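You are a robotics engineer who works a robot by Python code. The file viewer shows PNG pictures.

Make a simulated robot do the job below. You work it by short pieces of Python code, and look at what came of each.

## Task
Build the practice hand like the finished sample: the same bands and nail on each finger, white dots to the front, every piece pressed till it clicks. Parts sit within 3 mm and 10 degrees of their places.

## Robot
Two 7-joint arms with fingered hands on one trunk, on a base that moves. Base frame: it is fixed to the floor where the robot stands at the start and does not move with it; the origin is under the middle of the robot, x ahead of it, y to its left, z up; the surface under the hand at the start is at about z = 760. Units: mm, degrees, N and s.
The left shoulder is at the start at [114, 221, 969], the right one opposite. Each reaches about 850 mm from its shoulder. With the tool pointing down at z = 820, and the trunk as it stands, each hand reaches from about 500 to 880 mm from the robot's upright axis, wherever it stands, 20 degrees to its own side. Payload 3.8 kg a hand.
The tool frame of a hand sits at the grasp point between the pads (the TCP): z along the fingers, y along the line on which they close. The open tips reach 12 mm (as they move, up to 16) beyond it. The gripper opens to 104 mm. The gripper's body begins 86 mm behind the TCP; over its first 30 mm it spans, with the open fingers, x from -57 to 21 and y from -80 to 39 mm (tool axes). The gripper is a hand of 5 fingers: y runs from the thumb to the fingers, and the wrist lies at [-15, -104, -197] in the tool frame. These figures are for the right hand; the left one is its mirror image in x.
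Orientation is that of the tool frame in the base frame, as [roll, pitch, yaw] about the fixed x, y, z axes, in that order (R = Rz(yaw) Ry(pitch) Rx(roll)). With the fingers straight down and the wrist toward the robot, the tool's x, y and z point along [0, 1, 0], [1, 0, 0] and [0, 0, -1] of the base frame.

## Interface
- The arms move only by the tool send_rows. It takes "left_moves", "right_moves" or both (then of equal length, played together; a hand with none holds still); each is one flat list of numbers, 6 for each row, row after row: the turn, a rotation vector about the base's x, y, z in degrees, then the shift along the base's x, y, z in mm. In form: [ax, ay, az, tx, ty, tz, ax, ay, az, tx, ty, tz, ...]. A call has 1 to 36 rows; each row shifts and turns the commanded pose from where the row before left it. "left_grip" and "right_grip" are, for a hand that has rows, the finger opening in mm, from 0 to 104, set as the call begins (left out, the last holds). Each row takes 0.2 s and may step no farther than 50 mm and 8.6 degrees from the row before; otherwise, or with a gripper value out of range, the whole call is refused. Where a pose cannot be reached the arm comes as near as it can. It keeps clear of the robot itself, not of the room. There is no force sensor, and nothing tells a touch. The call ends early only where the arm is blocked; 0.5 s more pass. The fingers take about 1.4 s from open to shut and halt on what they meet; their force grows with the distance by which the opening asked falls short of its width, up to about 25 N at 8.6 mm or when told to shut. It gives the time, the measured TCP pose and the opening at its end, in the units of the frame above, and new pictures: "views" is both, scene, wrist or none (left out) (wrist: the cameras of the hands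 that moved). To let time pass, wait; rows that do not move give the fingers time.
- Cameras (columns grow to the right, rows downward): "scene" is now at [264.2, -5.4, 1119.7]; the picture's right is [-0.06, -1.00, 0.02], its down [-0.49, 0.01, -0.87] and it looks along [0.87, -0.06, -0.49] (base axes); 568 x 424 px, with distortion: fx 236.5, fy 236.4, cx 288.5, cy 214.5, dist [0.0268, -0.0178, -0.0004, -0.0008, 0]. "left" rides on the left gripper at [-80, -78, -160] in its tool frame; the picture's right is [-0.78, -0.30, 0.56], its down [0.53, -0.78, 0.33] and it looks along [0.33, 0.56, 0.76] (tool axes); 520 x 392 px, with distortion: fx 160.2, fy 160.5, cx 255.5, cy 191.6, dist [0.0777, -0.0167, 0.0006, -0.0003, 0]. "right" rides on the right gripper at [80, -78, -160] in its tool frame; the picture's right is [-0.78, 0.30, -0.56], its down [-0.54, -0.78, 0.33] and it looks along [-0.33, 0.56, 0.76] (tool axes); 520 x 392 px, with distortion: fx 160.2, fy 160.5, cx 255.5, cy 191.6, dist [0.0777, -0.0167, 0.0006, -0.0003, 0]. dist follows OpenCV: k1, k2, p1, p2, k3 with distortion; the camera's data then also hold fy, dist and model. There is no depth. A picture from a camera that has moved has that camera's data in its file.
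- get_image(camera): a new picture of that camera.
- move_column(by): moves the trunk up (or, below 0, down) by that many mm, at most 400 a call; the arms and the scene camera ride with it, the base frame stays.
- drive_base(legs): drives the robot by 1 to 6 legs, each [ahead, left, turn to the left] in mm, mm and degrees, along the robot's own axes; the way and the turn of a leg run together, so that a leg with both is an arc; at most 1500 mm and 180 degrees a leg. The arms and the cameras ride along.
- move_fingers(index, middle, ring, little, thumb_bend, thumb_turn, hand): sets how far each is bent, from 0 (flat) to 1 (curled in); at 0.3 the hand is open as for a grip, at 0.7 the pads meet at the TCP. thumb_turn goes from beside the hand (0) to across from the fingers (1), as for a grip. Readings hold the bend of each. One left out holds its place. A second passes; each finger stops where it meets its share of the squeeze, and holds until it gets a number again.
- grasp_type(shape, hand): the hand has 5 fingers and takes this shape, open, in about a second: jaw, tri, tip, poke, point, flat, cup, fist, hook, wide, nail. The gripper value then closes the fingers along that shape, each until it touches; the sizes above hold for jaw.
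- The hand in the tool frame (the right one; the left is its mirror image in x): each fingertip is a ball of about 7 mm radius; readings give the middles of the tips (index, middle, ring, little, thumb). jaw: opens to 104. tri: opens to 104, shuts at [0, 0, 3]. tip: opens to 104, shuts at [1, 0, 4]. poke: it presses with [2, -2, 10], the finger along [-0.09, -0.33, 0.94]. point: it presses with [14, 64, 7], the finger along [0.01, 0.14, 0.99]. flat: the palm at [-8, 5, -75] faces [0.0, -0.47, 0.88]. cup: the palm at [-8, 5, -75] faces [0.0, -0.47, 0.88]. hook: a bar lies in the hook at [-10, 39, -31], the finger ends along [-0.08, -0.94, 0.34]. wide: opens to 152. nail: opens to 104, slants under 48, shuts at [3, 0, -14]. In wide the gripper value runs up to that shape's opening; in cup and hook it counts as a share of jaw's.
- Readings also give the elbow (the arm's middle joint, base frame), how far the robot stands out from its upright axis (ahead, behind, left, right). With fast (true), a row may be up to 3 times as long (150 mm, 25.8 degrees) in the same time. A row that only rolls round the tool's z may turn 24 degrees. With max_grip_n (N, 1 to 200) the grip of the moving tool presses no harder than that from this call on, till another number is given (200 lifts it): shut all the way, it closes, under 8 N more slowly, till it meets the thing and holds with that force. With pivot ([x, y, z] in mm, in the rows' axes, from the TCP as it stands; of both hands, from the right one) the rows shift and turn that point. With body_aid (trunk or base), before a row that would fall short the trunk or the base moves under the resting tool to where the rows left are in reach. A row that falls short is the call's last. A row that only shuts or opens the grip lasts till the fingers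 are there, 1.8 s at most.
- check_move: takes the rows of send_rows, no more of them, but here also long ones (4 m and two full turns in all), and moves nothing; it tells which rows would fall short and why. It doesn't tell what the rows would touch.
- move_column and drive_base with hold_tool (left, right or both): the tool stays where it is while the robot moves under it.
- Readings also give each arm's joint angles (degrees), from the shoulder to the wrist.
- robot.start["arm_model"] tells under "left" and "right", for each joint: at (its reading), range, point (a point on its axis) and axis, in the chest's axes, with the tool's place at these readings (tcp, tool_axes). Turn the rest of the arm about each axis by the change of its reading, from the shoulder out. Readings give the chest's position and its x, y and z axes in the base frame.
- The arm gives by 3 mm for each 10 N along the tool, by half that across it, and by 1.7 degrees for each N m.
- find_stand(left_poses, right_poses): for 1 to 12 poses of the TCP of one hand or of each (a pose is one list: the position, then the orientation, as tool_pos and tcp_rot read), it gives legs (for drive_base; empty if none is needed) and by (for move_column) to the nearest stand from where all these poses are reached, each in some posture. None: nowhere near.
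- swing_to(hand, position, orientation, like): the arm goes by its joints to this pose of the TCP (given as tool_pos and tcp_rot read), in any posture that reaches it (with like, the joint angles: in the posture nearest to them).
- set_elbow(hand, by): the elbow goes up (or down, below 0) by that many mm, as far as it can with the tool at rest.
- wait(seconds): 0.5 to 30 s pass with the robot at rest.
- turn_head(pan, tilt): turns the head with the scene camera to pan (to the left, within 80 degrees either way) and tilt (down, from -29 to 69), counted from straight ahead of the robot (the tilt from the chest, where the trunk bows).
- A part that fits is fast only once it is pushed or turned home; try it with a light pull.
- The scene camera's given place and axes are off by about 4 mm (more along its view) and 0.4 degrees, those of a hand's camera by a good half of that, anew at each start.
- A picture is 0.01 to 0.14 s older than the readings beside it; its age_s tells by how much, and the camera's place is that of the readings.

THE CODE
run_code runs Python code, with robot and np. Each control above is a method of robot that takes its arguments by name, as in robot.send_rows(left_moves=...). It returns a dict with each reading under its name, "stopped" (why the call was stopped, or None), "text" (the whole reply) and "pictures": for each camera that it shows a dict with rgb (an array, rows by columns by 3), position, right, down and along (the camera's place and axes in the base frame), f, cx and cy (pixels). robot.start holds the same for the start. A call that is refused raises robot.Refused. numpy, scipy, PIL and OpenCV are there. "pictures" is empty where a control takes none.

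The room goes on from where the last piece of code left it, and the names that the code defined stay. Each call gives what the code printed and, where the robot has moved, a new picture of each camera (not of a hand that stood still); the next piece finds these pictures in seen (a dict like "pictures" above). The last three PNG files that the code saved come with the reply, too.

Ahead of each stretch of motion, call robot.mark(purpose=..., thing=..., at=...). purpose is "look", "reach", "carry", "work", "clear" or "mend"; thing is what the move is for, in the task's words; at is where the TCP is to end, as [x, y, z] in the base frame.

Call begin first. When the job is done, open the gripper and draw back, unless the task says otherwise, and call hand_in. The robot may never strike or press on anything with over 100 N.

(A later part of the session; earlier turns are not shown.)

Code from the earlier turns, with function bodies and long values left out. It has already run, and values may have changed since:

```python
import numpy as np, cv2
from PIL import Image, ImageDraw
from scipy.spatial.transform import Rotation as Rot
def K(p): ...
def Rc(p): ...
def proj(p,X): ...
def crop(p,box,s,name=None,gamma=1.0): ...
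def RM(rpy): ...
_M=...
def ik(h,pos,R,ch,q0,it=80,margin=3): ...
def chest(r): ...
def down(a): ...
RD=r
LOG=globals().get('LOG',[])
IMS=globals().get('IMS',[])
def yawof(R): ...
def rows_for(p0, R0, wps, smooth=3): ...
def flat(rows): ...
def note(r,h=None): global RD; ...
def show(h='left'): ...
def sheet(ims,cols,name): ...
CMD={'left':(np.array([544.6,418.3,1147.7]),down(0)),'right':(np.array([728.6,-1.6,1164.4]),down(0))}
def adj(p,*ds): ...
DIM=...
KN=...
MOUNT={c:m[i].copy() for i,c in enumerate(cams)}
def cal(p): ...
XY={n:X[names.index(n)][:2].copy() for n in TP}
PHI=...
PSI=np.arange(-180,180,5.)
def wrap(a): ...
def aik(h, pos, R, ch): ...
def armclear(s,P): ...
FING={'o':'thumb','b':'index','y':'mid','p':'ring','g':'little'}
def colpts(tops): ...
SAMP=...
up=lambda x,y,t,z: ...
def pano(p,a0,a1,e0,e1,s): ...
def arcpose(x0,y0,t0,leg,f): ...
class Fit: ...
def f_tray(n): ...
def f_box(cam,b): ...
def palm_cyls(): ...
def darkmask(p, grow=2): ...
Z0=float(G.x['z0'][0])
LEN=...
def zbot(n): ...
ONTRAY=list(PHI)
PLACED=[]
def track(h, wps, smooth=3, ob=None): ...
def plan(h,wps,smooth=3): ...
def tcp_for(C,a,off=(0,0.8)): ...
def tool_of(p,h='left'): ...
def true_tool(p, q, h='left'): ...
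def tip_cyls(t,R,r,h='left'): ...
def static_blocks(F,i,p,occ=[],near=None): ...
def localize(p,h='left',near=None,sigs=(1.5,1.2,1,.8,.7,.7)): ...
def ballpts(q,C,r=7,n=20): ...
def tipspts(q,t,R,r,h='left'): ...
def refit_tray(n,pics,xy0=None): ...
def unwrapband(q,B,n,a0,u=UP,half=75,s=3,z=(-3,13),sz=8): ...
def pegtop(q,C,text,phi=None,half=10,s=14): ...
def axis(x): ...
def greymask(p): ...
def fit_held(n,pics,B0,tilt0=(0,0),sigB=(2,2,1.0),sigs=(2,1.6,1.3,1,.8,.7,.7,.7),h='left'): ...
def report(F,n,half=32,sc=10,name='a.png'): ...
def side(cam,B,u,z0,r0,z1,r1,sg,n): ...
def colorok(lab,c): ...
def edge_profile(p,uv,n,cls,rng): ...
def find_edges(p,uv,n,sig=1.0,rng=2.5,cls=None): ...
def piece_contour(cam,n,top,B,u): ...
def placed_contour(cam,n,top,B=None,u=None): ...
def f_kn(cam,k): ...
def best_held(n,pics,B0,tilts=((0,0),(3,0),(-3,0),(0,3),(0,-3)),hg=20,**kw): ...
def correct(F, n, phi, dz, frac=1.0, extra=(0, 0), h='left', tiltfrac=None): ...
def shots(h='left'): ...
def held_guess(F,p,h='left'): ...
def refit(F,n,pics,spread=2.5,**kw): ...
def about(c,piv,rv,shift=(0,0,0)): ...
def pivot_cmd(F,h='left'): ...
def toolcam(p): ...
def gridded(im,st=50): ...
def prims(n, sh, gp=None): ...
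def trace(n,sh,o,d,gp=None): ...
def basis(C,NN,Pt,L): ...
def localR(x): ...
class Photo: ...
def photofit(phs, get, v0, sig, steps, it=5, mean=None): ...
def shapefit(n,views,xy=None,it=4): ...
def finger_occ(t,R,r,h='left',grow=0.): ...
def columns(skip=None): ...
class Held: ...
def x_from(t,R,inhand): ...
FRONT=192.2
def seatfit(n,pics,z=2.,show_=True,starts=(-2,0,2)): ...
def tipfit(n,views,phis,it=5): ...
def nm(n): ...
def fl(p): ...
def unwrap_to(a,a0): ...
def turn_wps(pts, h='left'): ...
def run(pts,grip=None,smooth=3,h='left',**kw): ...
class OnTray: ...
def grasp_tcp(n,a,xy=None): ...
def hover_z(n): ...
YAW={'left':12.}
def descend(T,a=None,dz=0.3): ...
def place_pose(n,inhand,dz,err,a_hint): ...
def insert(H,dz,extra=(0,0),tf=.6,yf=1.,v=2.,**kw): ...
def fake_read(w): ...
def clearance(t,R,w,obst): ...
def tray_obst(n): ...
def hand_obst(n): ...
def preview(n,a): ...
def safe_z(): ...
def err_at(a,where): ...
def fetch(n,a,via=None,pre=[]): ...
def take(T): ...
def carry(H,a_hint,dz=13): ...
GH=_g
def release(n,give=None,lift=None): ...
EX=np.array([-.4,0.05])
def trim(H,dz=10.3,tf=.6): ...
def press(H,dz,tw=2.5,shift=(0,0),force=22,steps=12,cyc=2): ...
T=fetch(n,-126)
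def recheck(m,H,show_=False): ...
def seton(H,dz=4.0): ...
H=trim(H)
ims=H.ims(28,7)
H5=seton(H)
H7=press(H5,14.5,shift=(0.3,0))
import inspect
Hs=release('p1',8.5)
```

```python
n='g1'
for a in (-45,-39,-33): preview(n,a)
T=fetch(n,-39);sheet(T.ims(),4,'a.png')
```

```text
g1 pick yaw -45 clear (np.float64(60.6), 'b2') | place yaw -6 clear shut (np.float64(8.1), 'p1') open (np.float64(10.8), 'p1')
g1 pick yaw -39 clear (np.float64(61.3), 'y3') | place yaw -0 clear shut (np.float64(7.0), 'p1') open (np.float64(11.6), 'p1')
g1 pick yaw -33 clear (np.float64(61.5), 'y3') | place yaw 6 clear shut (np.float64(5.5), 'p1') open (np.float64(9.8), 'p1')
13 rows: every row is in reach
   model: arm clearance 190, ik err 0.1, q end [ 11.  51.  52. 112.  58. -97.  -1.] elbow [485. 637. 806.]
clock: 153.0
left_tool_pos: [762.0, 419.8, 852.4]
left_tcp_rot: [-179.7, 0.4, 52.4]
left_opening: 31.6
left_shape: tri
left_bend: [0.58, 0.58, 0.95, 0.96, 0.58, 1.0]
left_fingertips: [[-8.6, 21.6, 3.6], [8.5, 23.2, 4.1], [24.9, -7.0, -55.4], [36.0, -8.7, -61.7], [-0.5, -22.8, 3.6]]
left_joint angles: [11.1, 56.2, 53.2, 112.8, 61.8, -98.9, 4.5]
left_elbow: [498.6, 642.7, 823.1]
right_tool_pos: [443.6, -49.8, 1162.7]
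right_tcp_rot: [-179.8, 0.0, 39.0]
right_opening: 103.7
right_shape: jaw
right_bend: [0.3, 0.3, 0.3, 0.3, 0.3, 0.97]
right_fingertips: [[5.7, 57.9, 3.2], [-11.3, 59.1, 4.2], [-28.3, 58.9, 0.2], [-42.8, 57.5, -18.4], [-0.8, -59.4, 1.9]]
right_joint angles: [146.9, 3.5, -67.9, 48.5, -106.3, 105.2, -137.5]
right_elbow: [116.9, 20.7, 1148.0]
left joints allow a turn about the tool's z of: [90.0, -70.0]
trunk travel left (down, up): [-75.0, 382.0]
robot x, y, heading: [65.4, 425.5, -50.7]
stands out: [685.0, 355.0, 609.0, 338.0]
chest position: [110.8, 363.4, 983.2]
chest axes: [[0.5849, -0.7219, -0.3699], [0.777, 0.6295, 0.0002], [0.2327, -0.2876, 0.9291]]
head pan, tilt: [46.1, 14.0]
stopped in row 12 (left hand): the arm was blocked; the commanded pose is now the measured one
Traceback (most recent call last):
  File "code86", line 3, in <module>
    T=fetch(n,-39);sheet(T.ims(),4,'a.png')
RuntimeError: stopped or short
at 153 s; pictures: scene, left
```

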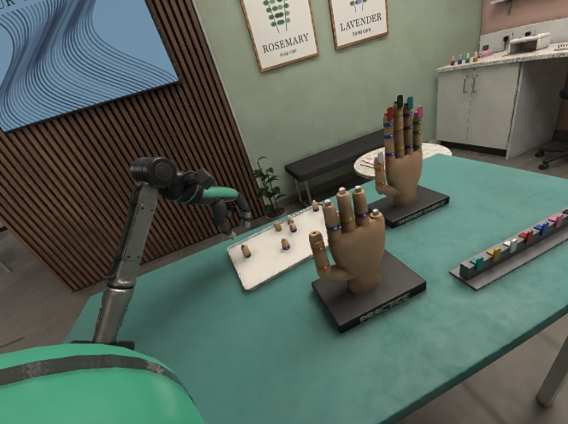

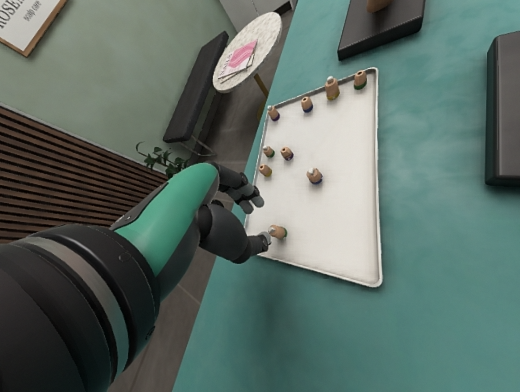

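```python
print(_M['left']['rng'])
r=robot.get_image(camera='scene');note({k:v for k,v in RD.items()},'left')
CMD['left']=(np.array(RD['left_tool_pos'],float),RM(RD['left_tcp_rot']));YAW['left']=yawof(CMD['left'][1]);print(CMD['left'][0],YAW)
ch=chest(RD)
def swivel(pos,R,ch=None,h='left',mg=2):
    s=aik(h,pos,R,ch or chest(RD))
    if s is None: print('no reach');return
    for b in(0,1):
        for w in(0,1):
            ok=s['mg'][b,w]>mg
            if ok.any():
                ii=np.nonzero(ok)[0]
                print(' branch',b,w,'D %.0f'%s['D'],'psi',PSI[ii].astype(int).tolist(),'\n     elbow z',s['E'][ii,2].round().astype(int).tolist(),'\n     mg',s['mg'][b,w][ii].round().astype(int).tolist())
    return s
swivel(*CMD['left'])
for a in (-60,-39,-20,0):
    print('a',a);swivel(grasp_tcp('g1',a),down(a))
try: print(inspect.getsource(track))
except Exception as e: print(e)
```

```text
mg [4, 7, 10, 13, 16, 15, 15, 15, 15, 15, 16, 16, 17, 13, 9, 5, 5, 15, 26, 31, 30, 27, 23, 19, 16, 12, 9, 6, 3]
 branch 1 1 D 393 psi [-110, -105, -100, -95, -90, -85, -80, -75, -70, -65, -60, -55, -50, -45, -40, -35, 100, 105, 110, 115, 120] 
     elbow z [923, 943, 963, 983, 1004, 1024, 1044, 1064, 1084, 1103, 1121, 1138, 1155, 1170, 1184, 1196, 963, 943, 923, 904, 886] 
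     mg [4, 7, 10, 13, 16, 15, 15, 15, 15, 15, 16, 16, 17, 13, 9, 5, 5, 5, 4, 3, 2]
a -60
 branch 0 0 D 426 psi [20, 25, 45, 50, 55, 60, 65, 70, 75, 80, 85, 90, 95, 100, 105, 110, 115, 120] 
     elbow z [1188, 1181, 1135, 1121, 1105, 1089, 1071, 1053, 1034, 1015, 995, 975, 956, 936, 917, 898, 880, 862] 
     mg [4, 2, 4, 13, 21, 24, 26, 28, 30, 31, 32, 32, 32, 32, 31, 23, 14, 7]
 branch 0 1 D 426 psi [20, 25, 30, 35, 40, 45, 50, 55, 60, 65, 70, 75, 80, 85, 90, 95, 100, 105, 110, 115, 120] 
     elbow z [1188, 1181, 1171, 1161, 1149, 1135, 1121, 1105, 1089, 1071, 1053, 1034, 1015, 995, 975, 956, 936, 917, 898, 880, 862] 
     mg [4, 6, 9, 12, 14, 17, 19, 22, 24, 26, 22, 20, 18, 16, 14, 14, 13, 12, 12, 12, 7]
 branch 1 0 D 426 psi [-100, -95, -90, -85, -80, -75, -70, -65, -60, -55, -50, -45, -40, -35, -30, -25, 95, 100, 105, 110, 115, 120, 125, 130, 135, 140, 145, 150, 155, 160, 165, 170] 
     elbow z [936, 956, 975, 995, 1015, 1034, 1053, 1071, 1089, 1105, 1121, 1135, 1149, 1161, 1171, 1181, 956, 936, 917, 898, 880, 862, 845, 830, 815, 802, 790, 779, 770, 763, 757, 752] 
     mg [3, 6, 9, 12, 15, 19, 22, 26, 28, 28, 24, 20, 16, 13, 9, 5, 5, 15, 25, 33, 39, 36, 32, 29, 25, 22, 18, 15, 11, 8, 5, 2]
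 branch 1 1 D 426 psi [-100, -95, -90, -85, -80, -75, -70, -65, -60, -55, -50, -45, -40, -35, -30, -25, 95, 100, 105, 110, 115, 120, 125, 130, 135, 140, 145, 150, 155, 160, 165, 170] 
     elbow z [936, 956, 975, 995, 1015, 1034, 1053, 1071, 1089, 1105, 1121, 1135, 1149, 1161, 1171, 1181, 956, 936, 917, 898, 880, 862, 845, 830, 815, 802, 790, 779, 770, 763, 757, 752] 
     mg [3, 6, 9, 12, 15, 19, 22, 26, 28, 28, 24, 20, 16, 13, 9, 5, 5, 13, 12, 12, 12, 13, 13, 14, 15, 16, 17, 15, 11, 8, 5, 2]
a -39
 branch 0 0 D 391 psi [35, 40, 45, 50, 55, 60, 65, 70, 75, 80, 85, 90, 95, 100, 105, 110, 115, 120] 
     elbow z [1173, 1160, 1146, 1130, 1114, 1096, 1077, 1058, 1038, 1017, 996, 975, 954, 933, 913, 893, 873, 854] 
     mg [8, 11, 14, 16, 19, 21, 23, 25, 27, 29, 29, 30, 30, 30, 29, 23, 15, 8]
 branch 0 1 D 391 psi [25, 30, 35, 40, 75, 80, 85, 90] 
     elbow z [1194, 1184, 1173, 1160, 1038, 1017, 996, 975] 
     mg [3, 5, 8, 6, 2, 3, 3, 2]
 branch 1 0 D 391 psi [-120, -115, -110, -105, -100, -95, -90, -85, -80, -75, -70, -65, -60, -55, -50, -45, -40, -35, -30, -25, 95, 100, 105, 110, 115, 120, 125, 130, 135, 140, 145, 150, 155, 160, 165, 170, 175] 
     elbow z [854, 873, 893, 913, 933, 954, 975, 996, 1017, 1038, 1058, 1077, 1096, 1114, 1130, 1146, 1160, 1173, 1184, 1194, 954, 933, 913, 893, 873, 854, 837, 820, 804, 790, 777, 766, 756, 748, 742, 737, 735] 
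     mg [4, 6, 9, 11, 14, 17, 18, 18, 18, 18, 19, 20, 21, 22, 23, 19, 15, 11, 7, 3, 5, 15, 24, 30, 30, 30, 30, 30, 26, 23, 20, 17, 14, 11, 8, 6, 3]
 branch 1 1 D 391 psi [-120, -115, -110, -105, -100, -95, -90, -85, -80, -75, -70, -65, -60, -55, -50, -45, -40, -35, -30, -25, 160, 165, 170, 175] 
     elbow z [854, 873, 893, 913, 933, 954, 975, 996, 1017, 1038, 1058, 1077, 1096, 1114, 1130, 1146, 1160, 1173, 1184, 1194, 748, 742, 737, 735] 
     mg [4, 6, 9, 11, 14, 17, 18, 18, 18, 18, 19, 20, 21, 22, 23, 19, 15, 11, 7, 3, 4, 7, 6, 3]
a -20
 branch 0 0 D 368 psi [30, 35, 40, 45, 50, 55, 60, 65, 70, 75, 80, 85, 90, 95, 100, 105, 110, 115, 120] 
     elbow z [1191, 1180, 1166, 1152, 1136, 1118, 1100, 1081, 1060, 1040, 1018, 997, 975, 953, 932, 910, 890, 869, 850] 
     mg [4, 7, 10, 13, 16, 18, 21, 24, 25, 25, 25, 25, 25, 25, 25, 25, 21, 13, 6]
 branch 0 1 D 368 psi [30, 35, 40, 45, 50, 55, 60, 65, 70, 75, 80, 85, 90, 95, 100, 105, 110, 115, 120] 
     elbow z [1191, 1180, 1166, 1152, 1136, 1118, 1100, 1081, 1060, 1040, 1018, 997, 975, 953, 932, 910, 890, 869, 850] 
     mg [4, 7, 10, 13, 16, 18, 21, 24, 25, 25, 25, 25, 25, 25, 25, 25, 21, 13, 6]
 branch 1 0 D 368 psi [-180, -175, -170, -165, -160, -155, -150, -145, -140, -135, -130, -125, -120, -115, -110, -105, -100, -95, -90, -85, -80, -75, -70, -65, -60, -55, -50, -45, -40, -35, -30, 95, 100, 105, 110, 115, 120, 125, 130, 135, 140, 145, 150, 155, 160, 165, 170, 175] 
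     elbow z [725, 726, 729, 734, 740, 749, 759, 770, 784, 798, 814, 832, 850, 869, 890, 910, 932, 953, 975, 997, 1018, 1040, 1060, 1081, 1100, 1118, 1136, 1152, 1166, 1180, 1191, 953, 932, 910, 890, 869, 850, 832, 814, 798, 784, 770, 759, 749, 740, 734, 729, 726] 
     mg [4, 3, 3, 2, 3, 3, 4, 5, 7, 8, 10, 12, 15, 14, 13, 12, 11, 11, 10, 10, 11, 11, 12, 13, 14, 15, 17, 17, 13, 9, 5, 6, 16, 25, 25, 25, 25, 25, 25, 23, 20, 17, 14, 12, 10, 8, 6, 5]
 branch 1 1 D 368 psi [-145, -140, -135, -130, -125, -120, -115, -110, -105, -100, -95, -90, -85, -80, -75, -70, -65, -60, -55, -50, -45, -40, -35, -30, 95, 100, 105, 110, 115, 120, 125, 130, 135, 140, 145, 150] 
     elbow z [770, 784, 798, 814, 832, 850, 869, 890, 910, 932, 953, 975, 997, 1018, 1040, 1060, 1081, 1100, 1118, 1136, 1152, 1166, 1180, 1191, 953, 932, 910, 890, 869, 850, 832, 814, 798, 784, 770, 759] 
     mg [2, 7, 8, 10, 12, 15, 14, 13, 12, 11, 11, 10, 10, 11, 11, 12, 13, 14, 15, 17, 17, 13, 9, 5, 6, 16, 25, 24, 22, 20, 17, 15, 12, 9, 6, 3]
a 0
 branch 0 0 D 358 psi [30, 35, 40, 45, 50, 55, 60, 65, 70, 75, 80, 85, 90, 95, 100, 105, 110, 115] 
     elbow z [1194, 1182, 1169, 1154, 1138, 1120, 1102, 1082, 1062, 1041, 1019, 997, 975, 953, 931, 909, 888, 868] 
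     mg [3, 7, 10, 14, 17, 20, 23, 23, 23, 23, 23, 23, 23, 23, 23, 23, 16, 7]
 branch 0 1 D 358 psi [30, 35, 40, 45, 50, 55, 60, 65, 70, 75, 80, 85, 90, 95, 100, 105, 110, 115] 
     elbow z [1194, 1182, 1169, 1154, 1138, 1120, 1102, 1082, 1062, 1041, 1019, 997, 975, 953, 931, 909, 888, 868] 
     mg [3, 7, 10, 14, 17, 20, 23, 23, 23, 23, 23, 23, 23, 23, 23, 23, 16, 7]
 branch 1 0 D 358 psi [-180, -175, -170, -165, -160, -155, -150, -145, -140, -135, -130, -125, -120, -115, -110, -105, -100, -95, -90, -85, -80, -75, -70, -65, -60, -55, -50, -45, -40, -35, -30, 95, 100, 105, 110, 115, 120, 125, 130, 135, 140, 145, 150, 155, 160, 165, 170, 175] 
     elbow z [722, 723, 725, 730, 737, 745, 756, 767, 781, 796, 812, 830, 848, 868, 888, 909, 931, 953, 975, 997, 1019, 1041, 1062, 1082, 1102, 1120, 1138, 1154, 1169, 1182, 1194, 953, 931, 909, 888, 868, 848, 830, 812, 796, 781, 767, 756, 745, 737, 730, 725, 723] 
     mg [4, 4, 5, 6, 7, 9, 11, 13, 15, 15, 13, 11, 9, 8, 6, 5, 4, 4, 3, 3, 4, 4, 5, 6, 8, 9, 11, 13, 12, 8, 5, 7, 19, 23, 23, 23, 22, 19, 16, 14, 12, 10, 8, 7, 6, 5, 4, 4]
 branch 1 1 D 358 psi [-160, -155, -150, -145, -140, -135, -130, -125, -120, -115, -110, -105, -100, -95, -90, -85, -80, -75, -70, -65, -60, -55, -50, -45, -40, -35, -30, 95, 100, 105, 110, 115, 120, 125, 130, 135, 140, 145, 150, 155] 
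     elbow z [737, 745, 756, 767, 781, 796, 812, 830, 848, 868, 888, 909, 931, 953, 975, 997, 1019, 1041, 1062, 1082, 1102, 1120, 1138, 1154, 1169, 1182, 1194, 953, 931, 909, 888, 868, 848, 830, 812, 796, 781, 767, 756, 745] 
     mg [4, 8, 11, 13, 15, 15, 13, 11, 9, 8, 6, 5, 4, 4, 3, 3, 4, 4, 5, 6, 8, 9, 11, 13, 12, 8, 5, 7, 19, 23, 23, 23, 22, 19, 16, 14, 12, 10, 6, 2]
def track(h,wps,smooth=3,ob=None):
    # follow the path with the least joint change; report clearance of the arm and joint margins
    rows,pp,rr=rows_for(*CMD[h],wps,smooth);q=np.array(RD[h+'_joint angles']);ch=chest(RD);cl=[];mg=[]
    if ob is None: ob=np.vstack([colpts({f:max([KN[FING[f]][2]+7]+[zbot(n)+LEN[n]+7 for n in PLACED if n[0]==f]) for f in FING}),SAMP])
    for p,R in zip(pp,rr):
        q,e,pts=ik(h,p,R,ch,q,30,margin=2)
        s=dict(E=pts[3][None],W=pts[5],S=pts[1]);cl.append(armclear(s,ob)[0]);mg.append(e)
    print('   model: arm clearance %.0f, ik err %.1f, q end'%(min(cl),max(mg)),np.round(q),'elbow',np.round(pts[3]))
at 153 s; pictures: none, as the robot has not moved
```

```python
src='''
def obst_pts(): return np.vstack([colpts({f:max([KN[FING[f]][2]+7]+[zbot(n)+LEN[n]+7 for n in PLACED if n[0]==f]) for f in FING}),SAMP])
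def sim(h,q,c0,wps,smooth=3,ch=None,ob=None):
    rows,pp,rr=rows_for(*c0,wps,smooth);q=np.array(q,float);ch=ch or chest(RD);ob=obst_pts() if ob is None else ob;cl=[];er=[];ez=[];mg=[];dq=[];rg=_M[h]['rng']
    for p,R in zip(pp,rr):
        q0=q;q,e,pts=ik(h,p,R,ch,q,30,margin=2)
        cl.append(armclear(dict(E=pts[3][None],W=pts[5],S=pts[1]),ob)[0]);er.append(e);ez.append(pts[3][2]);mg.append(np.minimum(q-rg[:,0],rg[:,1]-q).min());dq.append(abs(q-q0).max())
    return dict(q=q,c=(pp[-1],rr[-1]),cl=min(cl),err=max(er),ez=min(ez),ezs=ez,mg=min(mg),E=pts[3],dq=max(dq))
def sims(s): return 'arm clearance %.0f, ik err %.1f, lowest elbow %.0f, margin %.0f, max step %.0f, q end %s elbow %s'%(s['cl'],s['err'],s['ez'],s['mg'],s['dq'],np.round(s['q']),np.round(s['E']))
def plan(h,wps,smooth=3):
    rows,pp,rr=rows_for(*CMD[h],wps,smooth)
    t=robot.check_move(**{h+'_moves':flat(rows[:36])})['text'];ok='every row is in reach' in t
    s=sim(h,RD[h+'_joint angles'],CMD[h],wps,smooth)
    print(len(rows),'rows:',' / '.join(l for l in t.split('\\n') if 'fingertips' not in l),'| model:',sims(s))
    if s['ez']<885 or s['cl']<15: print('   elbow too low or arm too near');return False
    return ok
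def wps_of(pts,p0,a0):
    out=[]
    for w in pts:
        p,a=np.array(w[0],float),w[1];n=max(1,int(np.ceil(abs(a-a0)/90)))
        for k in range(1,n+1): out.append((p0+(p-p0)*k/n,down(a0+(a-a0)*k/n),*w[2:]))
        p0,a0=p,a
    return out
def cycle_pts(n,a,p0,a0,a2=None):
    # nominal way points of one pick and place: (to the grasp, to the seat and up)
    g=grasp_tcp(n,a);zs=max(safe_z(),p0[2]);d=g[:2]-p0[:2];f=(640-p0[0])/d[0];k=KN[FING[n[0]]];a2=a+wrap(FRONT-PHI[n]) if a2 is None else a2
    A=([(np.r_[p0[:2]+f*d,zs-5],a0+(a-a0)*f)] if 0<f<1 else [])+[(np.r_[g[:2],hover_z(n)+30],a)]*int(0<f<1)+[(np.r_[g[:2],hover_z(n)],a,20),(g,a,9)]
    hb=max(GH[n]+3.6,16);ph=np.r_[k[:2],zbot(n)+13+hb];zs=max(safe_z()-16+hb,ph[2]+18);d=ph[:2]-g[:2];f=(625-g[0])/d[0]
    B=[(g+[0,0,10],a,7),(np.r_[g[:2],Z0+62+hb],a+(a2-a)*.04,28),(np.r_[g[:2]+f*d,zs],a+(a2-a)*.9),(np.r_[ph[:2],zs],a2,35),(ph-[0,0,13],a2,12),(np.r_[ph[:2],max(safe_z(),zbot(n)+LEN[n]+34)],a2,22)]
    return A,B
def simcycle(n,a,q,p0,a0,a2=None,ch=None,say=True):
    A,B=cycle_pts(n,a,p0,a0,a2);s1=sim('left',q,(p0,down(a0)),wps_of(A,p0,a0),1,ch);s2=sim('left',s1['q'],s1['c'],wps_of(B,A[-1][0],a),1,ch)
    if say: print(' ',n,'a %.0f->%.0f'%(a,B[-1][1]),'fetch:',sims(s1),'\\n      carry:',sims(s2))
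    return s2['q'],B[-1][0],B[-1][1],s1,s2
'''
open('lib16.py','w').write(src);exec(src)
s=aik('left',*CMD['left'],chest(RD))
for psi in (100,85,70,55,40):
    i=int(np.argmin(abs(PSI-psi)));q=s['q'][0,0,i]
    print('psi',psi,'elbow z',s['E'][i,2].round(),q.round(),s['mg'][0,0,i].round())
    q,p,a,_,_=simcycle('g1',-39,q,CMD['left'][0],YAW['left'])
    PLACED.append('g1');q,p,a,_,_=simcycle('b2',15,q,p,a);PLACED.remove('g1')
print([ (round(l[2]['clock']),np.round(l[2]['left_elbow'][2])) for l in LOG[-30:]])
```

```text
psi 100 elbow z 963.0 [119. 114. -81. 113.  86. -69.  13.] 31.0
  g1 a -39->-0 fetch: arm clearance 242, ik err 0.1, lowest elbow 960, margin 30, max step 3, q end [116. 117. -90. 114.  83. -58.  10.] elbow [452. 728. 960.] 
      carry: arm clearance 135, ik err 0.2, lowest elbow 960, margin 2, max step 21, q end [ 156.   49. -101.  108.   87. -113.  100.] elbow [ 561.  476. 1114.]
  b2 a 15->22 fetch: arm clearance 72, ik err 0.2, lowest elbow 975, margin 2, max step 6, q end [ 146.   88. -123.  116.   55.  -93.   93.] elbow [556. 627. 975.] 
      carry: arm clearance 72, ik err 44.1, lowest elbow 975, margin 2, max step 12, q end [ 168.   55. -112.  115.   97. -113.  118.] elbow [ 551.  525. 1121.]
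psi 85 elbow z 1024.0 [ 90. 118. -62. 113.  95. -57.  13.] 29.0
  g1 a -39->-0 fetch: arm clearance 242, ik err 0.1, lowest elbow 1023, margin 28, max step 3, q end [ 88. 119. -73. 114.  92. -46.  11.] elbow [ 450.  724. 1023.] 
      carry: arm clearance 135, ik err 0.2, lowest elbow 979, margin 2, max step 41, q end [ 156.   49. -101.  108.   87. -113.  100.] elbow [ 561.  476. 1114.]
  b2 a 15->22 fetch: arm clearance 72, ik err 0.2, lowest elbow 975, margin 2, max step 6, q end [ 146.   88. -123.  116.   55.  -93.   93.] elbow [556. 627. 975.] 
      carry: arm clearance 72, ik err 44.1, lowest elbow 975, margin 2, max step 12, q end [ 168.   55. -112.  115.   97. -113.  118.] elbow [ 551.  525. 1121.]
psi 70 elbow z 1084.0 [ 69. 125. -52. 113. 106. -46.  10.] 22.0
  g1 a -39->-0 fetch: arm clearance 242, ik err 0.3, lowest elbow 1075, margin 22, max step 3, q end [ 68. 123. -62. 114. 102. -36.   9.] elbow [ 450.  706. 1075.] 
      carry: arm clearance 145, ik err 0.3, lowest elbow 1075, margin 2, max step 13, q end [  6. 145.  41. 108. 107. -89.  97.] elbow [ 479.  502. 1204.]
  b2 a 15->22 fetch: arm clearance 72, ik err 0.2, lowest elbow 1057, margin 2, max step 6, q end [ 13. 108.   1. 116.  66. -79. 101.] elbow [ 548.  615. 1057.] 
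      carry: arm clearance 72, ik err 0.2, lowest elbow 1057, margin 5, max step 6, q end [  14.  142.   39.  114.  113. -103.  114.] elbow [ 468.  535. 1206.]
psi 55 elbow z 1138.0 [ 53. 134. -47. 113. 121. -35.   3.] 13.0
  g1 a -39->-0 fetch: arm clearance 242, ik err 0.1, lowest elbow 1124, margin 13, max step 3, q end [ 51. 130. -54. 114. 116. -25.   2.] elbow [ 450.  677. 1124.] 
      carry: arm clearance 145, ik err 0.3, lowest elbow 1124, margin 2, max step 14, q end [  6. 145.  41. 108. 107. -89.  97.] elbow [ 479.  502. 1204.]
  b2 a 15->22 fetch: arm clearance 72, ik err 0.2, lowest elbow 1057, margin 2, max step 6, q end [ 13. 108.   1. 116.  66. -79. 101.] elbow [ 548.  615. 1057.] 
      carry: arm clearance 72, ik err 0.2, lowest elbow 1057, margin 5, max step 6, q end [  14.  142.   39.  114.  113. -103.  114.] elbow [ 468.  535. 1206.]
psi 40 elbow z 1184.0 [ 41. 143. -46. 113. 144. -26. -13.] 4.0
  g1 a -39->-0 fetch: arm clearance 242, ik err 0.1, lowest elbow 1163, margin 4, max step 2, q end [ 38. 137. -51. 114. 140. -17. -15.] elbow [ 452.  639. 1163.] 
      carry: arm clearance 145, ik err 0.3, lowest elbow 1163, margin 2, max step 23, q end [  6. 145.  41. 108. 107. -89.  97.] elbow [ 479.  502. 1204.]
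  b2 a 15->22 fetch: arm clearance 72, ik err 0.2, lowest elbow 1057, margin 2, max step 6, q end [ 13. 108.   1. 116.  66. -79. 101.] elbow [ 548.  615. 1057.] 
      carry: arm clearance 72, ik err 0.2, lowest elbow 1057, margin 5, max step 6, q end [  14.  142.   39.  114.  113. -103.  114.] elbow [ 468.  535. 1206.]
[(82, np.float64(1182.0)), (89, np.float64(1107.0)), (90, np.float64(1092.0)), (92, np.float64(1092.0)), (98, np.float64(1089.0)), (99, np.float64(1087.0)), (101, np.float64(1090.0)), (103, np.float64(1088.0)), (104, np.float64(1087.0)), (106, np.float64(1105.0)), (113, np.float64(1114.0)), (114, np.float64(1103.0)), (116, np.float64(1103.0)), (120, np.float64(1178.0)), (121, np.float64(1174.0)), (122, np.float64(1171.0)), (125, np.float64(1172.0)), (126, np.float64(1175.0)), (128, np.float64(1184.0)), (133, np.float64(1038.0)), (135, np.float64(1024.0)), (136, np.float64(1024.0)), (141, np.float64(1172.0)), (142, np.float64(1170.0)), (144, np.float64(1169.0)), (147, np.float64(1168.0)), (147, np.float64(1168.0)), (150, np.float64(1179.0)), (153, np.float64(823.0)), (153, np.float64(823.0))]
at 153 s; pictures: none, as the robot has not moved
```

```python
print(_M['left']['rng'].tolist())
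for psi in (120,115,110,105,100):
    i=int(np.argmin(abs(PSI-psi)));q=s['q'][1,0,i]
    print('psi',psi,'elbow z',s['E'][i,2].round(),q.round(),s['mg'][1,0,i].round())
    q,p,a,s1,s2=simcycle('g1',-39,q,CMD['left'][0],YAW['left']);print('      ',np.round(s2['ezs']))
    PLACED.append('g1');q,p,a,_,_=simcycle('b2',15,q,p,a);PLACED.remove('g1')
```

```text
[[-66.0, 170.0], [-23.0, 147.0], [-147.0, 147.0], [2.0, 144.0], [-164.0, 164.0], [-115.0, 115.0], [-172.0, 172.0]]
psi 120 elbow z 886.0 [-19.  64.  70. 113.  74. -85.  10.] 30.0
  g1 a -39->-0 fetch: arm clearance 242, ik err 0.3, lowest elbow 864, margin 30, max step 2, q end [-22.  58.  64. 114.  71. -76.   6.] elbow [458. 702. 864.] 
      carry: arm clearance 138, ik err 0.2, lowest elbow 864, margin 4, max step 11, q end [ -21.  132.   75.  108.   89. -110.  100.] elbow [ 555.  481. 1124.]
       [ 864.  866.  870.  879.  889.  905.  926.  952.  983. 1017. 1051. 1083. 1101. 1117. 1126. 1122. 1118. 1114. 1110. 1107. 1103. 1103. 1110. 1117. 1124.]
  b2 a 15->22 fetch: arm clearance 72, ik err 0.2, lowest elbow 976, margin 3, max step 6, q end [-31.  92.  54. 116.  55. -93.  93.] elbow [556. 627. 976.] 
      carry: arm clearance 72, ik err 0.2, lowest elbow 976, margin 2, max step 13, q end [   3.  134.   52.  114.  106. -113.  118.] elbow [ 511.  528. 1171.]
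psi 115 elbow z 904.0 [-29.  66.  77. 113.  77. -81.  11.] 31.0
  g1 a -39->-0 fetch: arm clearance 242, ik err 0.3, lowest elbow 888, margin 30, max step 2, q end [-32.  60.  70. 114.  74. -71.   7.] elbow [456. 713. 888.] 
      carry: arm clearance 135, ik err 0.3, lowest elbow 888, margin 2, max step 11, q end [ -24.  131.   79.  108.   87. -113.  100.] elbow [ 561.  476. 1114.]
       [ 888.  889.  892.  898.  907.  920.  937.  958.  984. 1011. 1040. 1072. 1092. 1107. 1116. 1112. 1108. 1104. 1100. 1096. 1092. 1092. 1099. 1106. 1114.]
  b2 a 15->22 fetch: arm clearance 72, ik err 0.2, lowest elbow 976, margin 2, max step 6, q end [-34.  92.  57. 116.  55. -93.  93.] elbow [556. 627. 976.] 
      carry: arm clearance 72, ik err 0.2, lowest elbow 976, margin 2, max step 15, q end [   3.  134.   52.  114.  106. -113.  118.] elbow [ 511.  528. 1171.]
psi 110 elbow z 923.0 [-40.  66.  84. 113.  80. -77.  12.] 26.0
  g1 a -39->-0 fetch: arm clearance 242, ik err 0.3, lowest elbow 913, margin 24, max step 3, q end [-42.  62.  76. 114.  77. -67.   8.] elbow [455. 720. 913.] 
      carry: arm clearance 135, ik err 0.2, lowest elbow 913, margin 2, max step 13, q end [ -24.  131.   79.  108.   87. -113.  100.] elbow [ 561.  476. 1114.]
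       [ 913.  913.  915.  919.  925.  935.  948.  964.  984. 1006. 1030. 1073. 1091. 1107. 1116. 1112. 1108. 1104. 1100. 1096. 1092. 1092. 1099. 1106. 1114.]
  b2 a 15->22 fetch: arm clearance 72, ik err 0.2, lowest elbow 976, margin 2, max step 6, q end [-34.  92.  57. 116.  55. -93.  93.] elbow [556. 627. 976.] 
      carry: arm clearance 72, ik err 0.2, lowest elbow 976, margin 2, max step 15, q end [   3.  134.   52.  114.  106. -113.  118.] elbow [ 511.  528. 1171.]
psi 105 elbow z 943.0 [-51.  67.  92. 113.  83. -73.  13.] 15.0
  g1 a -39->-0 fetch: arm clearance 242, ik err 0.1, lowest elbow 937, margin 13, max step 3, q end [-53.  63.  83. 114.  80. -62.   9.] elbow [453. 726. 937.] 
      carry: arm clearance 135, ik err 0.2, lowest elbow 937, margin 2, max step 16, q end [ -24.  131.   79.  108.   87. -113.  100.] elbow [ 561.  476. 1114.]
       [ 937.  937.  938.  940.  944.  951.  960.  971.  984. 1000. 1027. 1073. 1091. 1108. 1116. 1112. 1108. 1104. 1100. 1096. 1092. 1092. 1099. 1107. 1114.]
  b2 a 15->22 fetch: arm clearance 72, ik err 0.2, lowest elbow 976, margin 2, max step 6, q end [-34.  92.  57. 116.  55. -93.  93.] elbow [556. 627. 976.] 
      carry: arm clearance 72, ik err 0.2, lowest elbow 976, margin 2, max step 15, q end [   3.  134.   52.  114.  106. -113.  118.] elbow [ 511.  528. 1171.]
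psi 100 elbow z 963.0 [-61.  66.  99. 113.  86. -69.  13.] 5.0
  g1 a -39->-0 fetch: arm clearance 242, ik err 0.1, lowest elbow 960, margin 2, max step 3, q end [-64.  63.  90. 114.  83. -58.  10.] elbow [452. 728. 960.] 
      carry: arm clearance 135, ik err 0.2, lowest elbow 960, margin 2, max step 21, q end [ -24.  131.   79.  108.   87. -113.  100.] elbow [ 561.  476. 1114.]
       [ 960.  960.  961.  962.  964.  968.  972.  978.  985.  994. 1027. 1073. 1091. 1108. 1116. 1112. 1108. 1104. 1100. 1096. 1092. 1092. 1099. 1107. 1114.]
  b2 a 15->22 fetch: arm clearance 72, ik err 0.2, lowest elbow 976, margin 2, max step 6, q end [-34.  92.  57. 116.  55. -93.  93.] elbow [556. 627. 976.] 
      carry: arm clearance 72, ik err 0.2, lowest elbow 976, margin 2, max step 15, q end [   3.  134.   52.  114.  106. -113.  118.] elbow [ 511.  528. 1171.]
at 153 s; pictures: none, as the robot has not moved
```

```python
robot.mark(purpose="mend",thing="left elbow, up from the table",at=fl(CMD['left'][0]))
r=robot.set_elbow(hand='left',by=110);note(r,'left');show()
print(r['text'].split('\n')[-1])
CMD['left']=(np.array(RD['left_tool_pos'],float),RM(RD['left_tcp_rot']));YAW['left']=yawof(CMD['left'][1])
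a=-39;g=grasp_tcp(n,a)-err_at(a,'tray');robot.mark(purpose="reach",thing=nm(n),at=fl(g))
run([(np.r_[g[:2],hover_z(n)],a,12)],smooth=2);T=OnTray(n,shots());sheet(T.ims(),4,'a.png')
```

```text
left t 155.0 pos [761.6 421.2 852.4] yaw -37.5 err [-0.4  1.4  0. ] rot [-0.   0.   0.1] open 31.6 stopped None
   q [-45.0, 66.5, 87.3, 112.9, 81.1, -75.1, 12.6] elbow [474.4, 714.1, 935.5] chest [109.4, 364.2, 985.2]
   tips [[-8.6, 21.6, 3.6], [8.5, 23.2, 4.1], [24.9, -7.0, -55.4], [36.0, -8.7, -61.7], [-0.5, -22.8, 3.6]] [0.58, 0.58, 0.95, 0.96, 0.58, 1.0]
head pan, tilt: [46.1, 14.0]
4 rows: every row is in reach | model: arm clearance 251, ik err 0.2, lowest elbow 930, margin 20, max step 2, q end [-46.  65.  83. 112.  81. -70.   9.] elbow [463. 718. 930.]
left t 156.3 pos [768.6 426.3 822.6] yaw -38.8 err [ 0.17 -0.95 -0.3 ] rot [-0.16  0.13  0.2 ] open 31.6 stopped None
   q [-41.9, 64.4, 79.9, 112.1, 79.3, -70.8, 8.9] elbow [464.7, 716.8, 923.1] chest [109.7, 365.6, 988.3]
   tips [[-8.6, 21.6, 3.6], [8.5, 23.2, 4.1], [24.9, -7.0, -55.4], [36.0, -8.7, -61.7], [-0.5, -22.8, 3.6]] [0.58, 0.58, 0.95, 0.96, 0.58, 1.0]
g1 moved [-0.09  0.1 ] dot 154.3 (was 153.3) sd [0.06 0.05 0.85] tool-cmd [0.27 0.09 0.25] in hand [ 0.73 -1.05 61.25]
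at 156 s; pictures: scene, left, a.png
```

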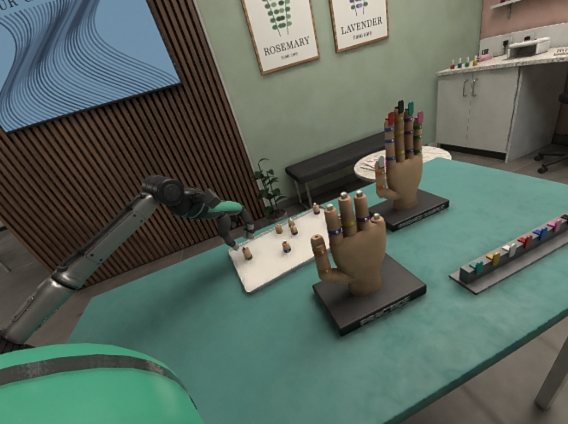

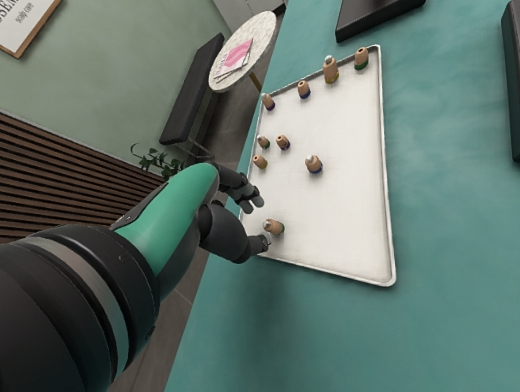

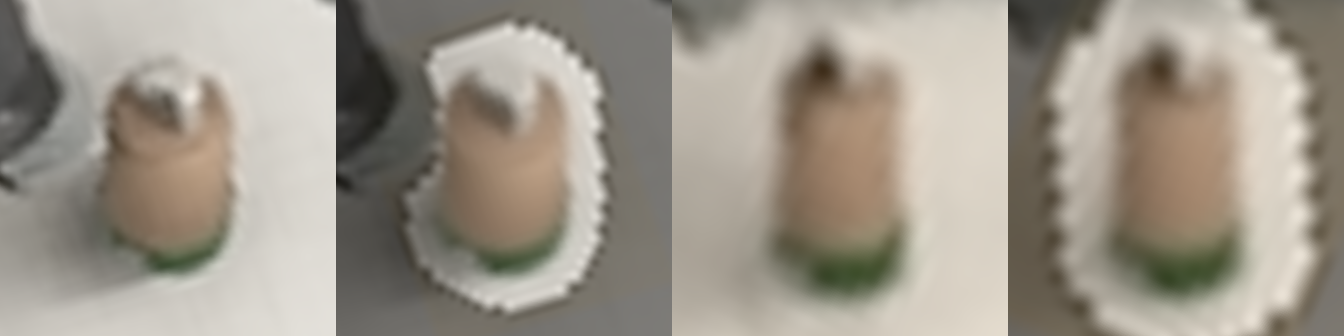

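```python
T2,H3=take(T);sheet(H3.ims(28,7),4,'a.png')
```

```text
6 rows: every row is in reach | model: arm clearance 242, ik err 0.1, lowest elbow 920, margin 23, max step 1, q end [-43.  62.  75. 113.  77. -65.   9.] elbow [454. 723. 920.]
left t 157.9 pos [765.6 428.8 786.4] yaw -38.9 err [-0.43 -0.25 -0.14] rot [-0.09  0.2   0.1 ] open 31.6 stopped None
   q [-42.6, 62.0, 74.9, 113.3, 77.0, -65.6, 8.7] elbow [450.7, 722.5, 916.6] chest [109.8, 365.6, 988.3]
   tips [[-8.6, 21.6, 3.6], [8.5, 23.2, 4.1], [24.9, -7.0, -55.4], [36.0, -8.7, -61.7], [-0.5, -22.8, 3.6]] [0.58, 0.58, 0.95, 0.96, 0.58, 1.0]
g1 moved [ 0.31 -0.12] dot 153.0 (was 153.3) sd [0.07 0.06 0.97] tool-cmd [-1.6   3.31  0.15] in hand [-0.55  6.01 24.78]
left t 159.8 pos [765.5 428.8 786.8] yaw -38.9 err [-0.53 -0.25  0.26] rot [-0.2  -0.09  0.1 ] open 10.6 stopped None
   q [-42.6, 62.0, 75.0, 113.3, 77.0, -65.7, 8.7] elbow [450.7, 722.5, 916.6] chest [109.7, 365.6, 988.3]
   tips [[-8.8, 9.3, 4.4], [8.4, 11.8, 2.2], [25.5, -7.3, -60.8], [36.0, -8.3, -66.2], [0.2, -15.5, 3.5]] [0.67, 0.67, 0.99, 1.0, 0.64, 1.0]
g1 off [ 197.26  271.33 -145.67] tilt [-1.41  2.2 ] dot 153.5 sd [0.22 0.19 0.3  0.36 0.37 1.99] | tool-cmd [-1.72  3.38  0.52] in hand [ 0.03  6.14 25.67] [ 0.71 -2.32]
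at 160 s; pictures: scene, left, a.png
```

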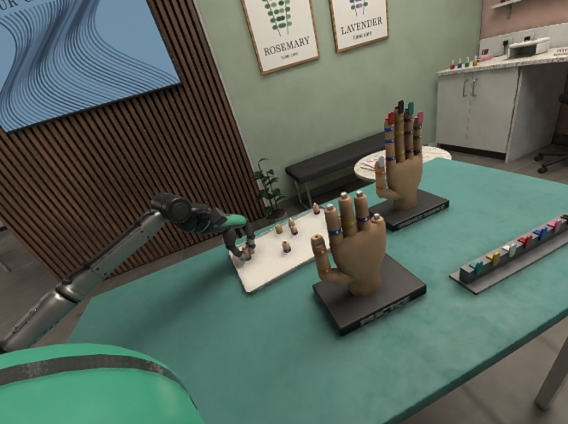

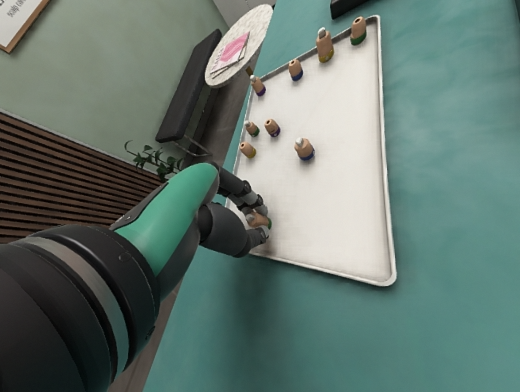

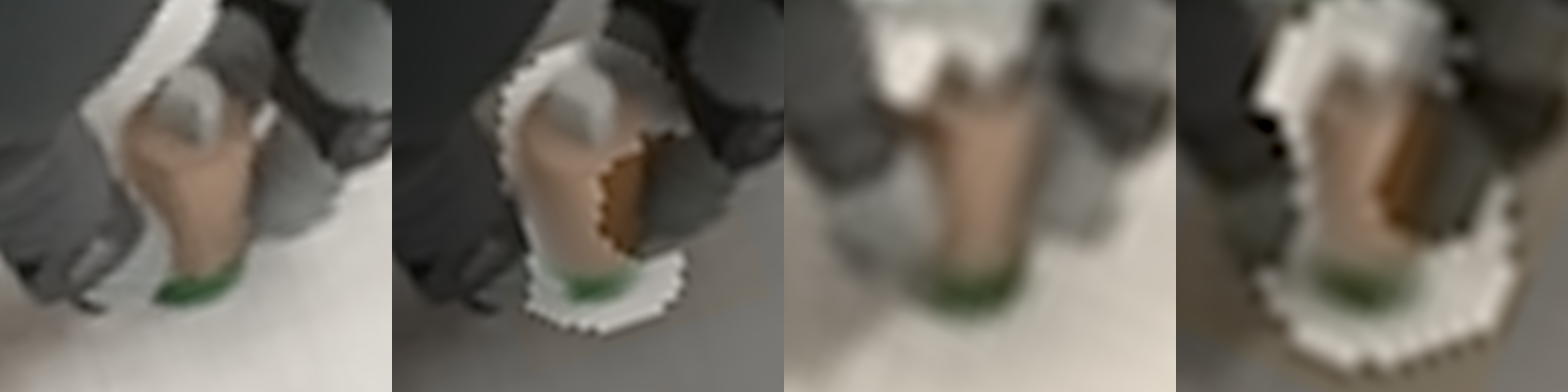

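```python
p=H3.pics[0];t,R=tool_of(p)
for pp_ in (T.Q[0],T2.Q[0],H3.Q[0]):
    pass
F,q=localize(p,'left');print(F.x['v0'],[(b['tag'],len(b['r']),round(float(np.sqrt((b['r']**2).mean())),2)) for b in F.blocks if len(b['r'])])
c=cal(p)
def draw(q,pts,box,s):
    im=crop(q,box,s,None,.85);d=ImageDraw.Draw(im)
    for u in proj(q,pts): x,y=(u[0]-box[0]+.5)*s-.5,(u[1]-box[1]+.5)*s-.5;d.ellipse((x-1,y-1,x+1,y+1),fill=(255,0,0))
    return im
def traypts(q): return np.vstack([f_tray(m)(q['position'],XY[m],[Z0],DIM[m])[0] for m in ONTRAY if m!=n])
sheet([draw(c,traypts(c),(230,0,390,180),5),draw(q,traypts(q),(230,0,390,180),5)],2,'a.png')
```

```text
[-0.86  3.21 -1.22 -0.09 -0.   -0.09] [('b2', 35, 0.37), ('b3', 25, 0.26), ('y2', 35, 0.39), ('y3', 25, 0.21), ('p2', 35, 0.31), ('p3', 25, 0.29), ('g2', 35, 0.34), ('g3', 25, 0.4)]
at 160 s; pictures: a.png
```

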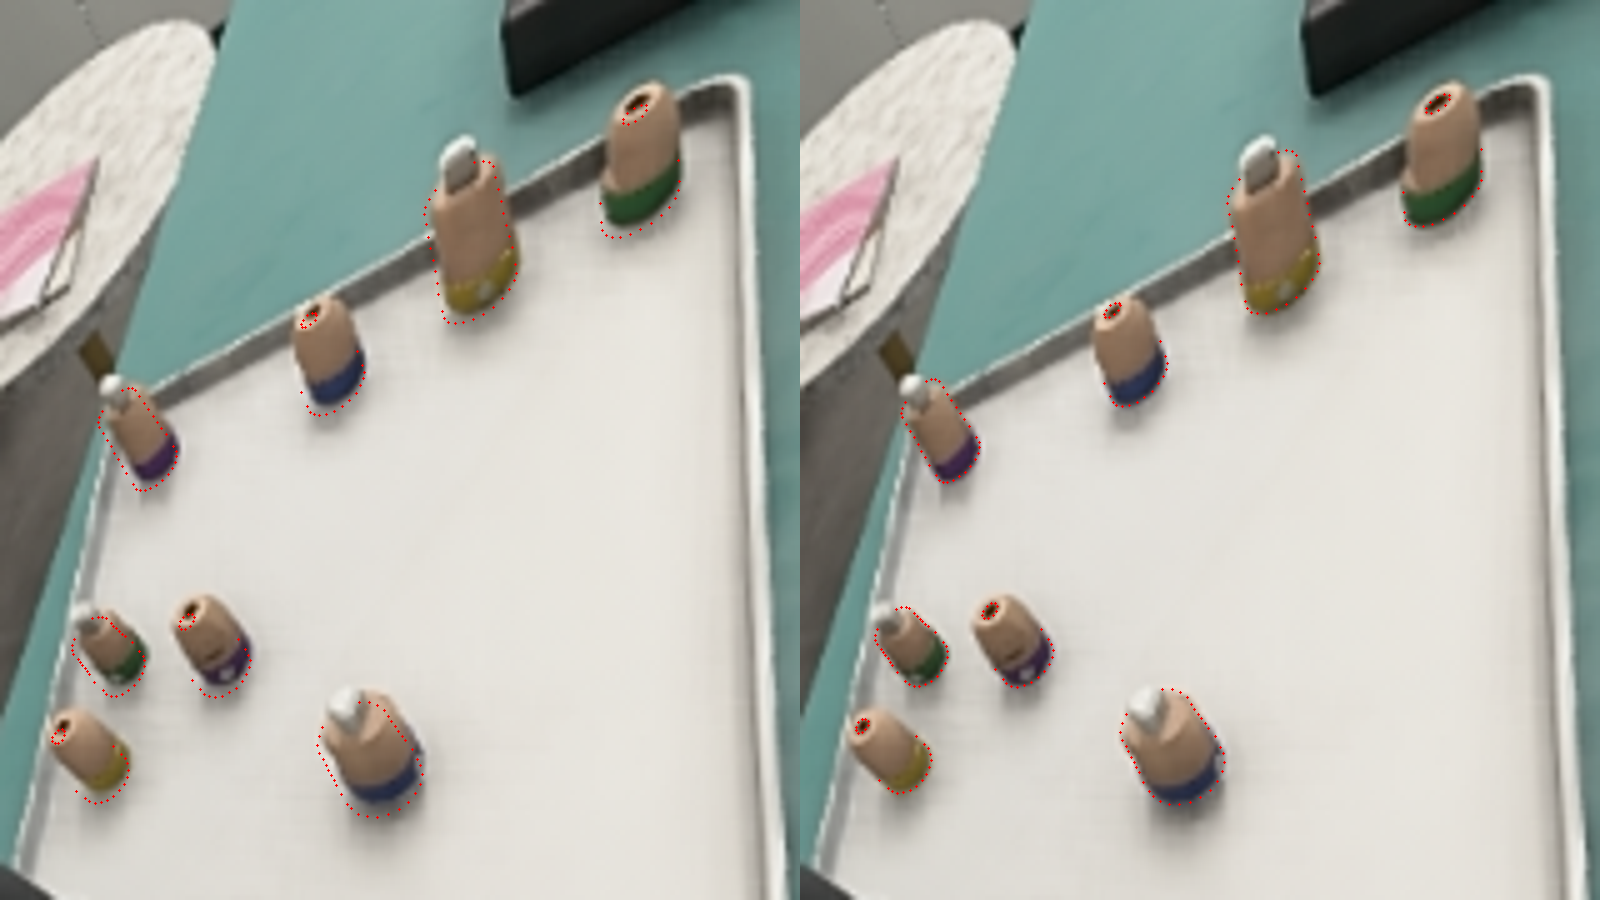

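```python
for p in [i for i in IMS if i['cam']=='left'][-14:]:
    t,R=tool_of(p);print(p['id'],p['read']['clock'],R.T@(np.array(p['position'])-t),Rc(p)@R[:,2],p['read']['left_opening'],p['read']['left_fingertips'][0],p['read']['left_fingertips'][1],p['read']['left_fingertips'][4])
r=robot.get_image(camera='left');print(r['text'][:600]);print(MOUNT)
print(H3.x,T2.x)
p=H3.pics[0];q=H3.Q[0];sheet([draw(q,tipspts(q,H3.t,H3.R,p['read']),(220,170,300,260),9),draw(T2.Q[0],tipspts(T2.Q[0],T2.t,T2.R,T2.Q[0]['read']),(220,170,300,260),9)],2,'a.png')
```

```text
90 122.0 [ -81.25  -79.21 -159.41] [0.56 0.33 0.76] 9.4 [-8.6, 11.9, 4.7] [8.8, 11.3, 2.6] [-0.1, -16.6, 4.5]
92 124.7 [ -79.93  -78.39 -160.05] [0.56 0.33 0.76] 8.1 [-10.3, 11.9, 4.3] [10.3, 7.9, 3.3] [-1.3, -12.9, 2.6]
94 128.2 [ -80.37  -78.11 -158.25] [0.56 0.33 0.76] 19.3 [-8.6, 16.5, 4.1] [8.8, 16.7, 3.0] [0.5, -18.2, 3.3]
96 133.1 [ -80.78  -78.77 -160.69] [0.56 0.33 0.76] 28.3 [-9.3, 22.5, 4.1] [9.1, 22.3, 3.2] [0.4, -23.3, 3.1]
98 134.7 [ -80.62  -76.55 -159.83] [0.56 0.33 0.76] 28.3 [-9.3, 22.5, 4.1] [9.1, 22.3, 3.2] [0.4, -23.3, 3.1]
100 135.8 [ -80.68  -76.63 -159.83] [0.56 0.33 0.76] 12.4 [-8.8, 11.5, 3.7] [8.9, 14.3, 4.1] [0.1, -14.5, 3.2]
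102 141.4 [ -81.63  -79.46 -159.9 ] [0.56 0.33 0.76] 12.8 [-7.3, 12.3, 4.4] [9.0, 14.0, 3.3] [1.0, -13.0, 3.0]
104 142.5 [ -80.98  -77.8  -160.8 ] [0.56 0.33 0.76] 12.7 [-7.3, 12.3, 4.4] [9.0, 14.0, 3.3] [1.0, -13.0, 3.0]
106 143.8 [ -79.83  -77.1  -159.03] [0.56 0.33 0.76] 12.8 [-7.3, 12.3, 4.4] [9.0, 14.0, 3.3] [1.0, -13.0, 3.0]
108 146.6 [ -80.71  -77.03 -160.7 ] [0.56 0.33 0.76] 12.7 [-8.7, 11.1, 2.9] [10.2, 13.8, 3.2] [2.2, -12.0, 1.8]
110 150.1 [ -80.96  -78.89 -160.79] [0.56 0.33 0.76] 26.6 [-9.3, 19.8, 4.6] [8.3, 19.9, 2.5] [-0.2, -20.4, 3.0]
112 156.3 [ -80.31  -79.08 -159.92] [0.56 0.33 0.76] 31.6 [-8.6, 21.6, 3.6] [8.5, 23.2, 4.1] [-0.5, -22.8, 3.6]
114 157.9 [ -81.45  -75.84 -160.48] [0.56 0.33 0.76] 31.6 [-8.6, 21.6, 3.6] [8.5, 23.2, 4.1] [-0.5, -22.8, 3.6]
116 159.8 [ -81.09  -75.06 -161.02] [0.55 0.33 0.76] 10.6 [-8.8, 9.3, 4.4] [8.4, 11.8, 2.2] [0.2, -15.5, 3.5]
taken
{'scene': array([ 0.42,  0.69, -4.4 , -0.06,  0.43, -0.19]), 'left': array([ 1.94,  0.77, -0.36, -0.21,  0.3 , -0.01]), 'right': array([ 0.59,  0.59, -2.75,  0.2 , -0.09, -0.01])}
[769.14 428.52 761.41  -1.41   2.2  153.5 ] [768.68 428.13 761.9    0.     0.   152.95]
at 160 s; pictures: a.png
```

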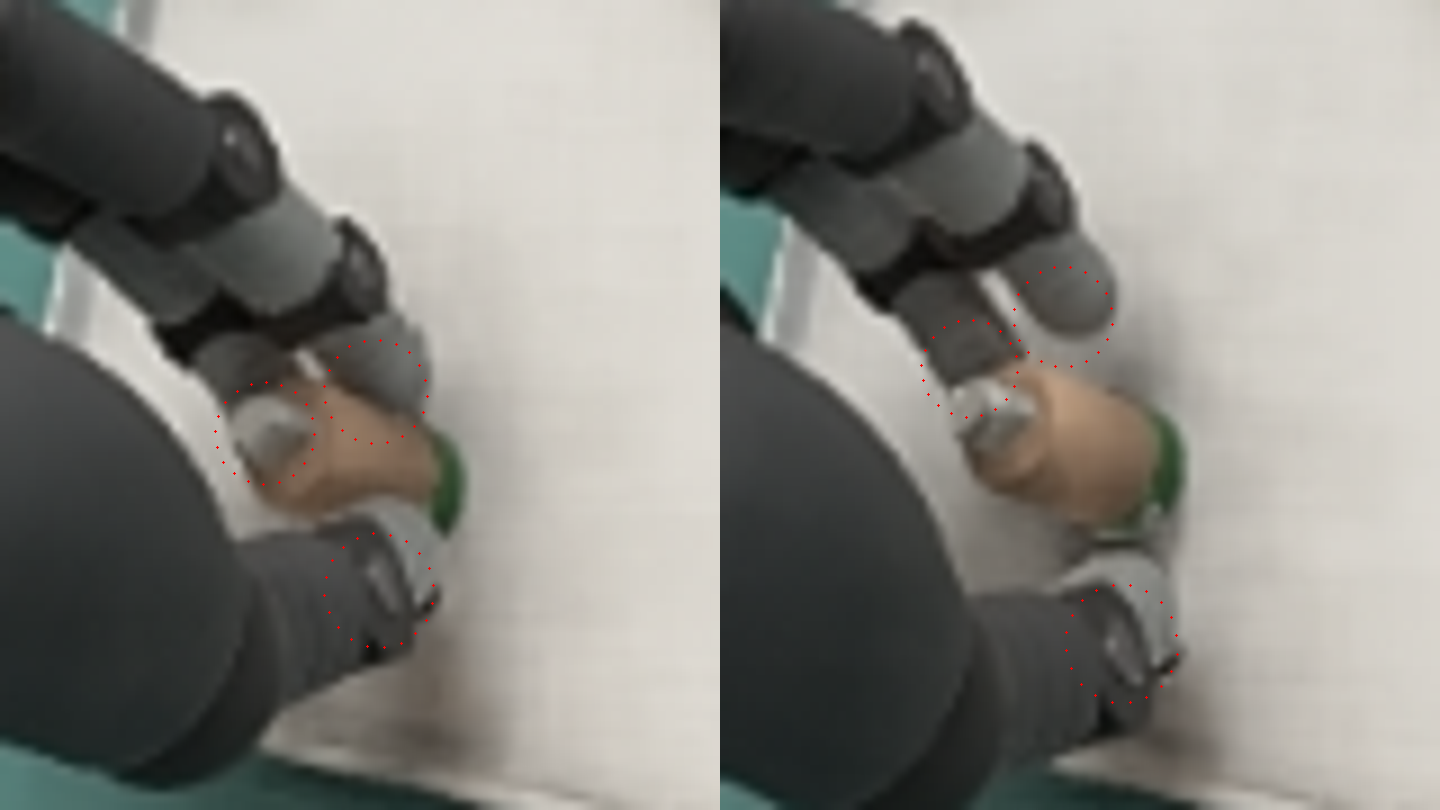

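```python
src='''
def cam_in_tool(h):
    P_=[];R_=[]
    for p in IMS:
        if p['cam']==h and 'read' in p and h+'_tool_pos' in p['read']:
            t,R=tool_of(p,h);c=adj(p,MOUNT[h]);P_.append(R.T@(c['position']-t));R_.append(R.T@Rc(c).T)
    P_=np.array(P_);print(h,len(P_),P_.mean(0),np.median(P_,0),P_.std(0));return np.median(P_,0),Rot.from_matrix(R_).mean().as_matrix()
def true_tool(p,q,h='left'):
    c,M=CIT[h];R=Rc(q).T@M.T;return q['position']-R@c,R
'''
open('lib17.py','w').write(src);exec(src)
CIT={'left':cam_in_tool('left')}
T2=OnTray(n,[IMS[114],IMS[115]])
H3=Held(n,H3.pics,inhand=T2.inhand,sig=(2,2,.7,2,2,4));sheet(H3.ims(28,7),4,'a.png')
```

```text
left 58 [ -81.9   -79.44 -158.93] [ -81.83  -79.57 -158.84] [0.83 1.02 0.82]
g1 moved [ 0.32 -0.13] dot 153.0 (was 153.3) sd [0.07 0.06 0.94] tool-cmd [-0.25  0.85  0.71] in hand [ 0.56  3.42 25.35]
g1 off [ 196.41  273.97 -146.25] tilt [ 0.44 -1.99] dot 153.2 sd [0.17 0.13 0.24 0.31 0.3  2.15] | tool-cmd [-0.29  1.04  1.14] in hand [ 2.55  1.34 26.84] [-1.52  1.52]
at 160 s; pictures: a.png
```

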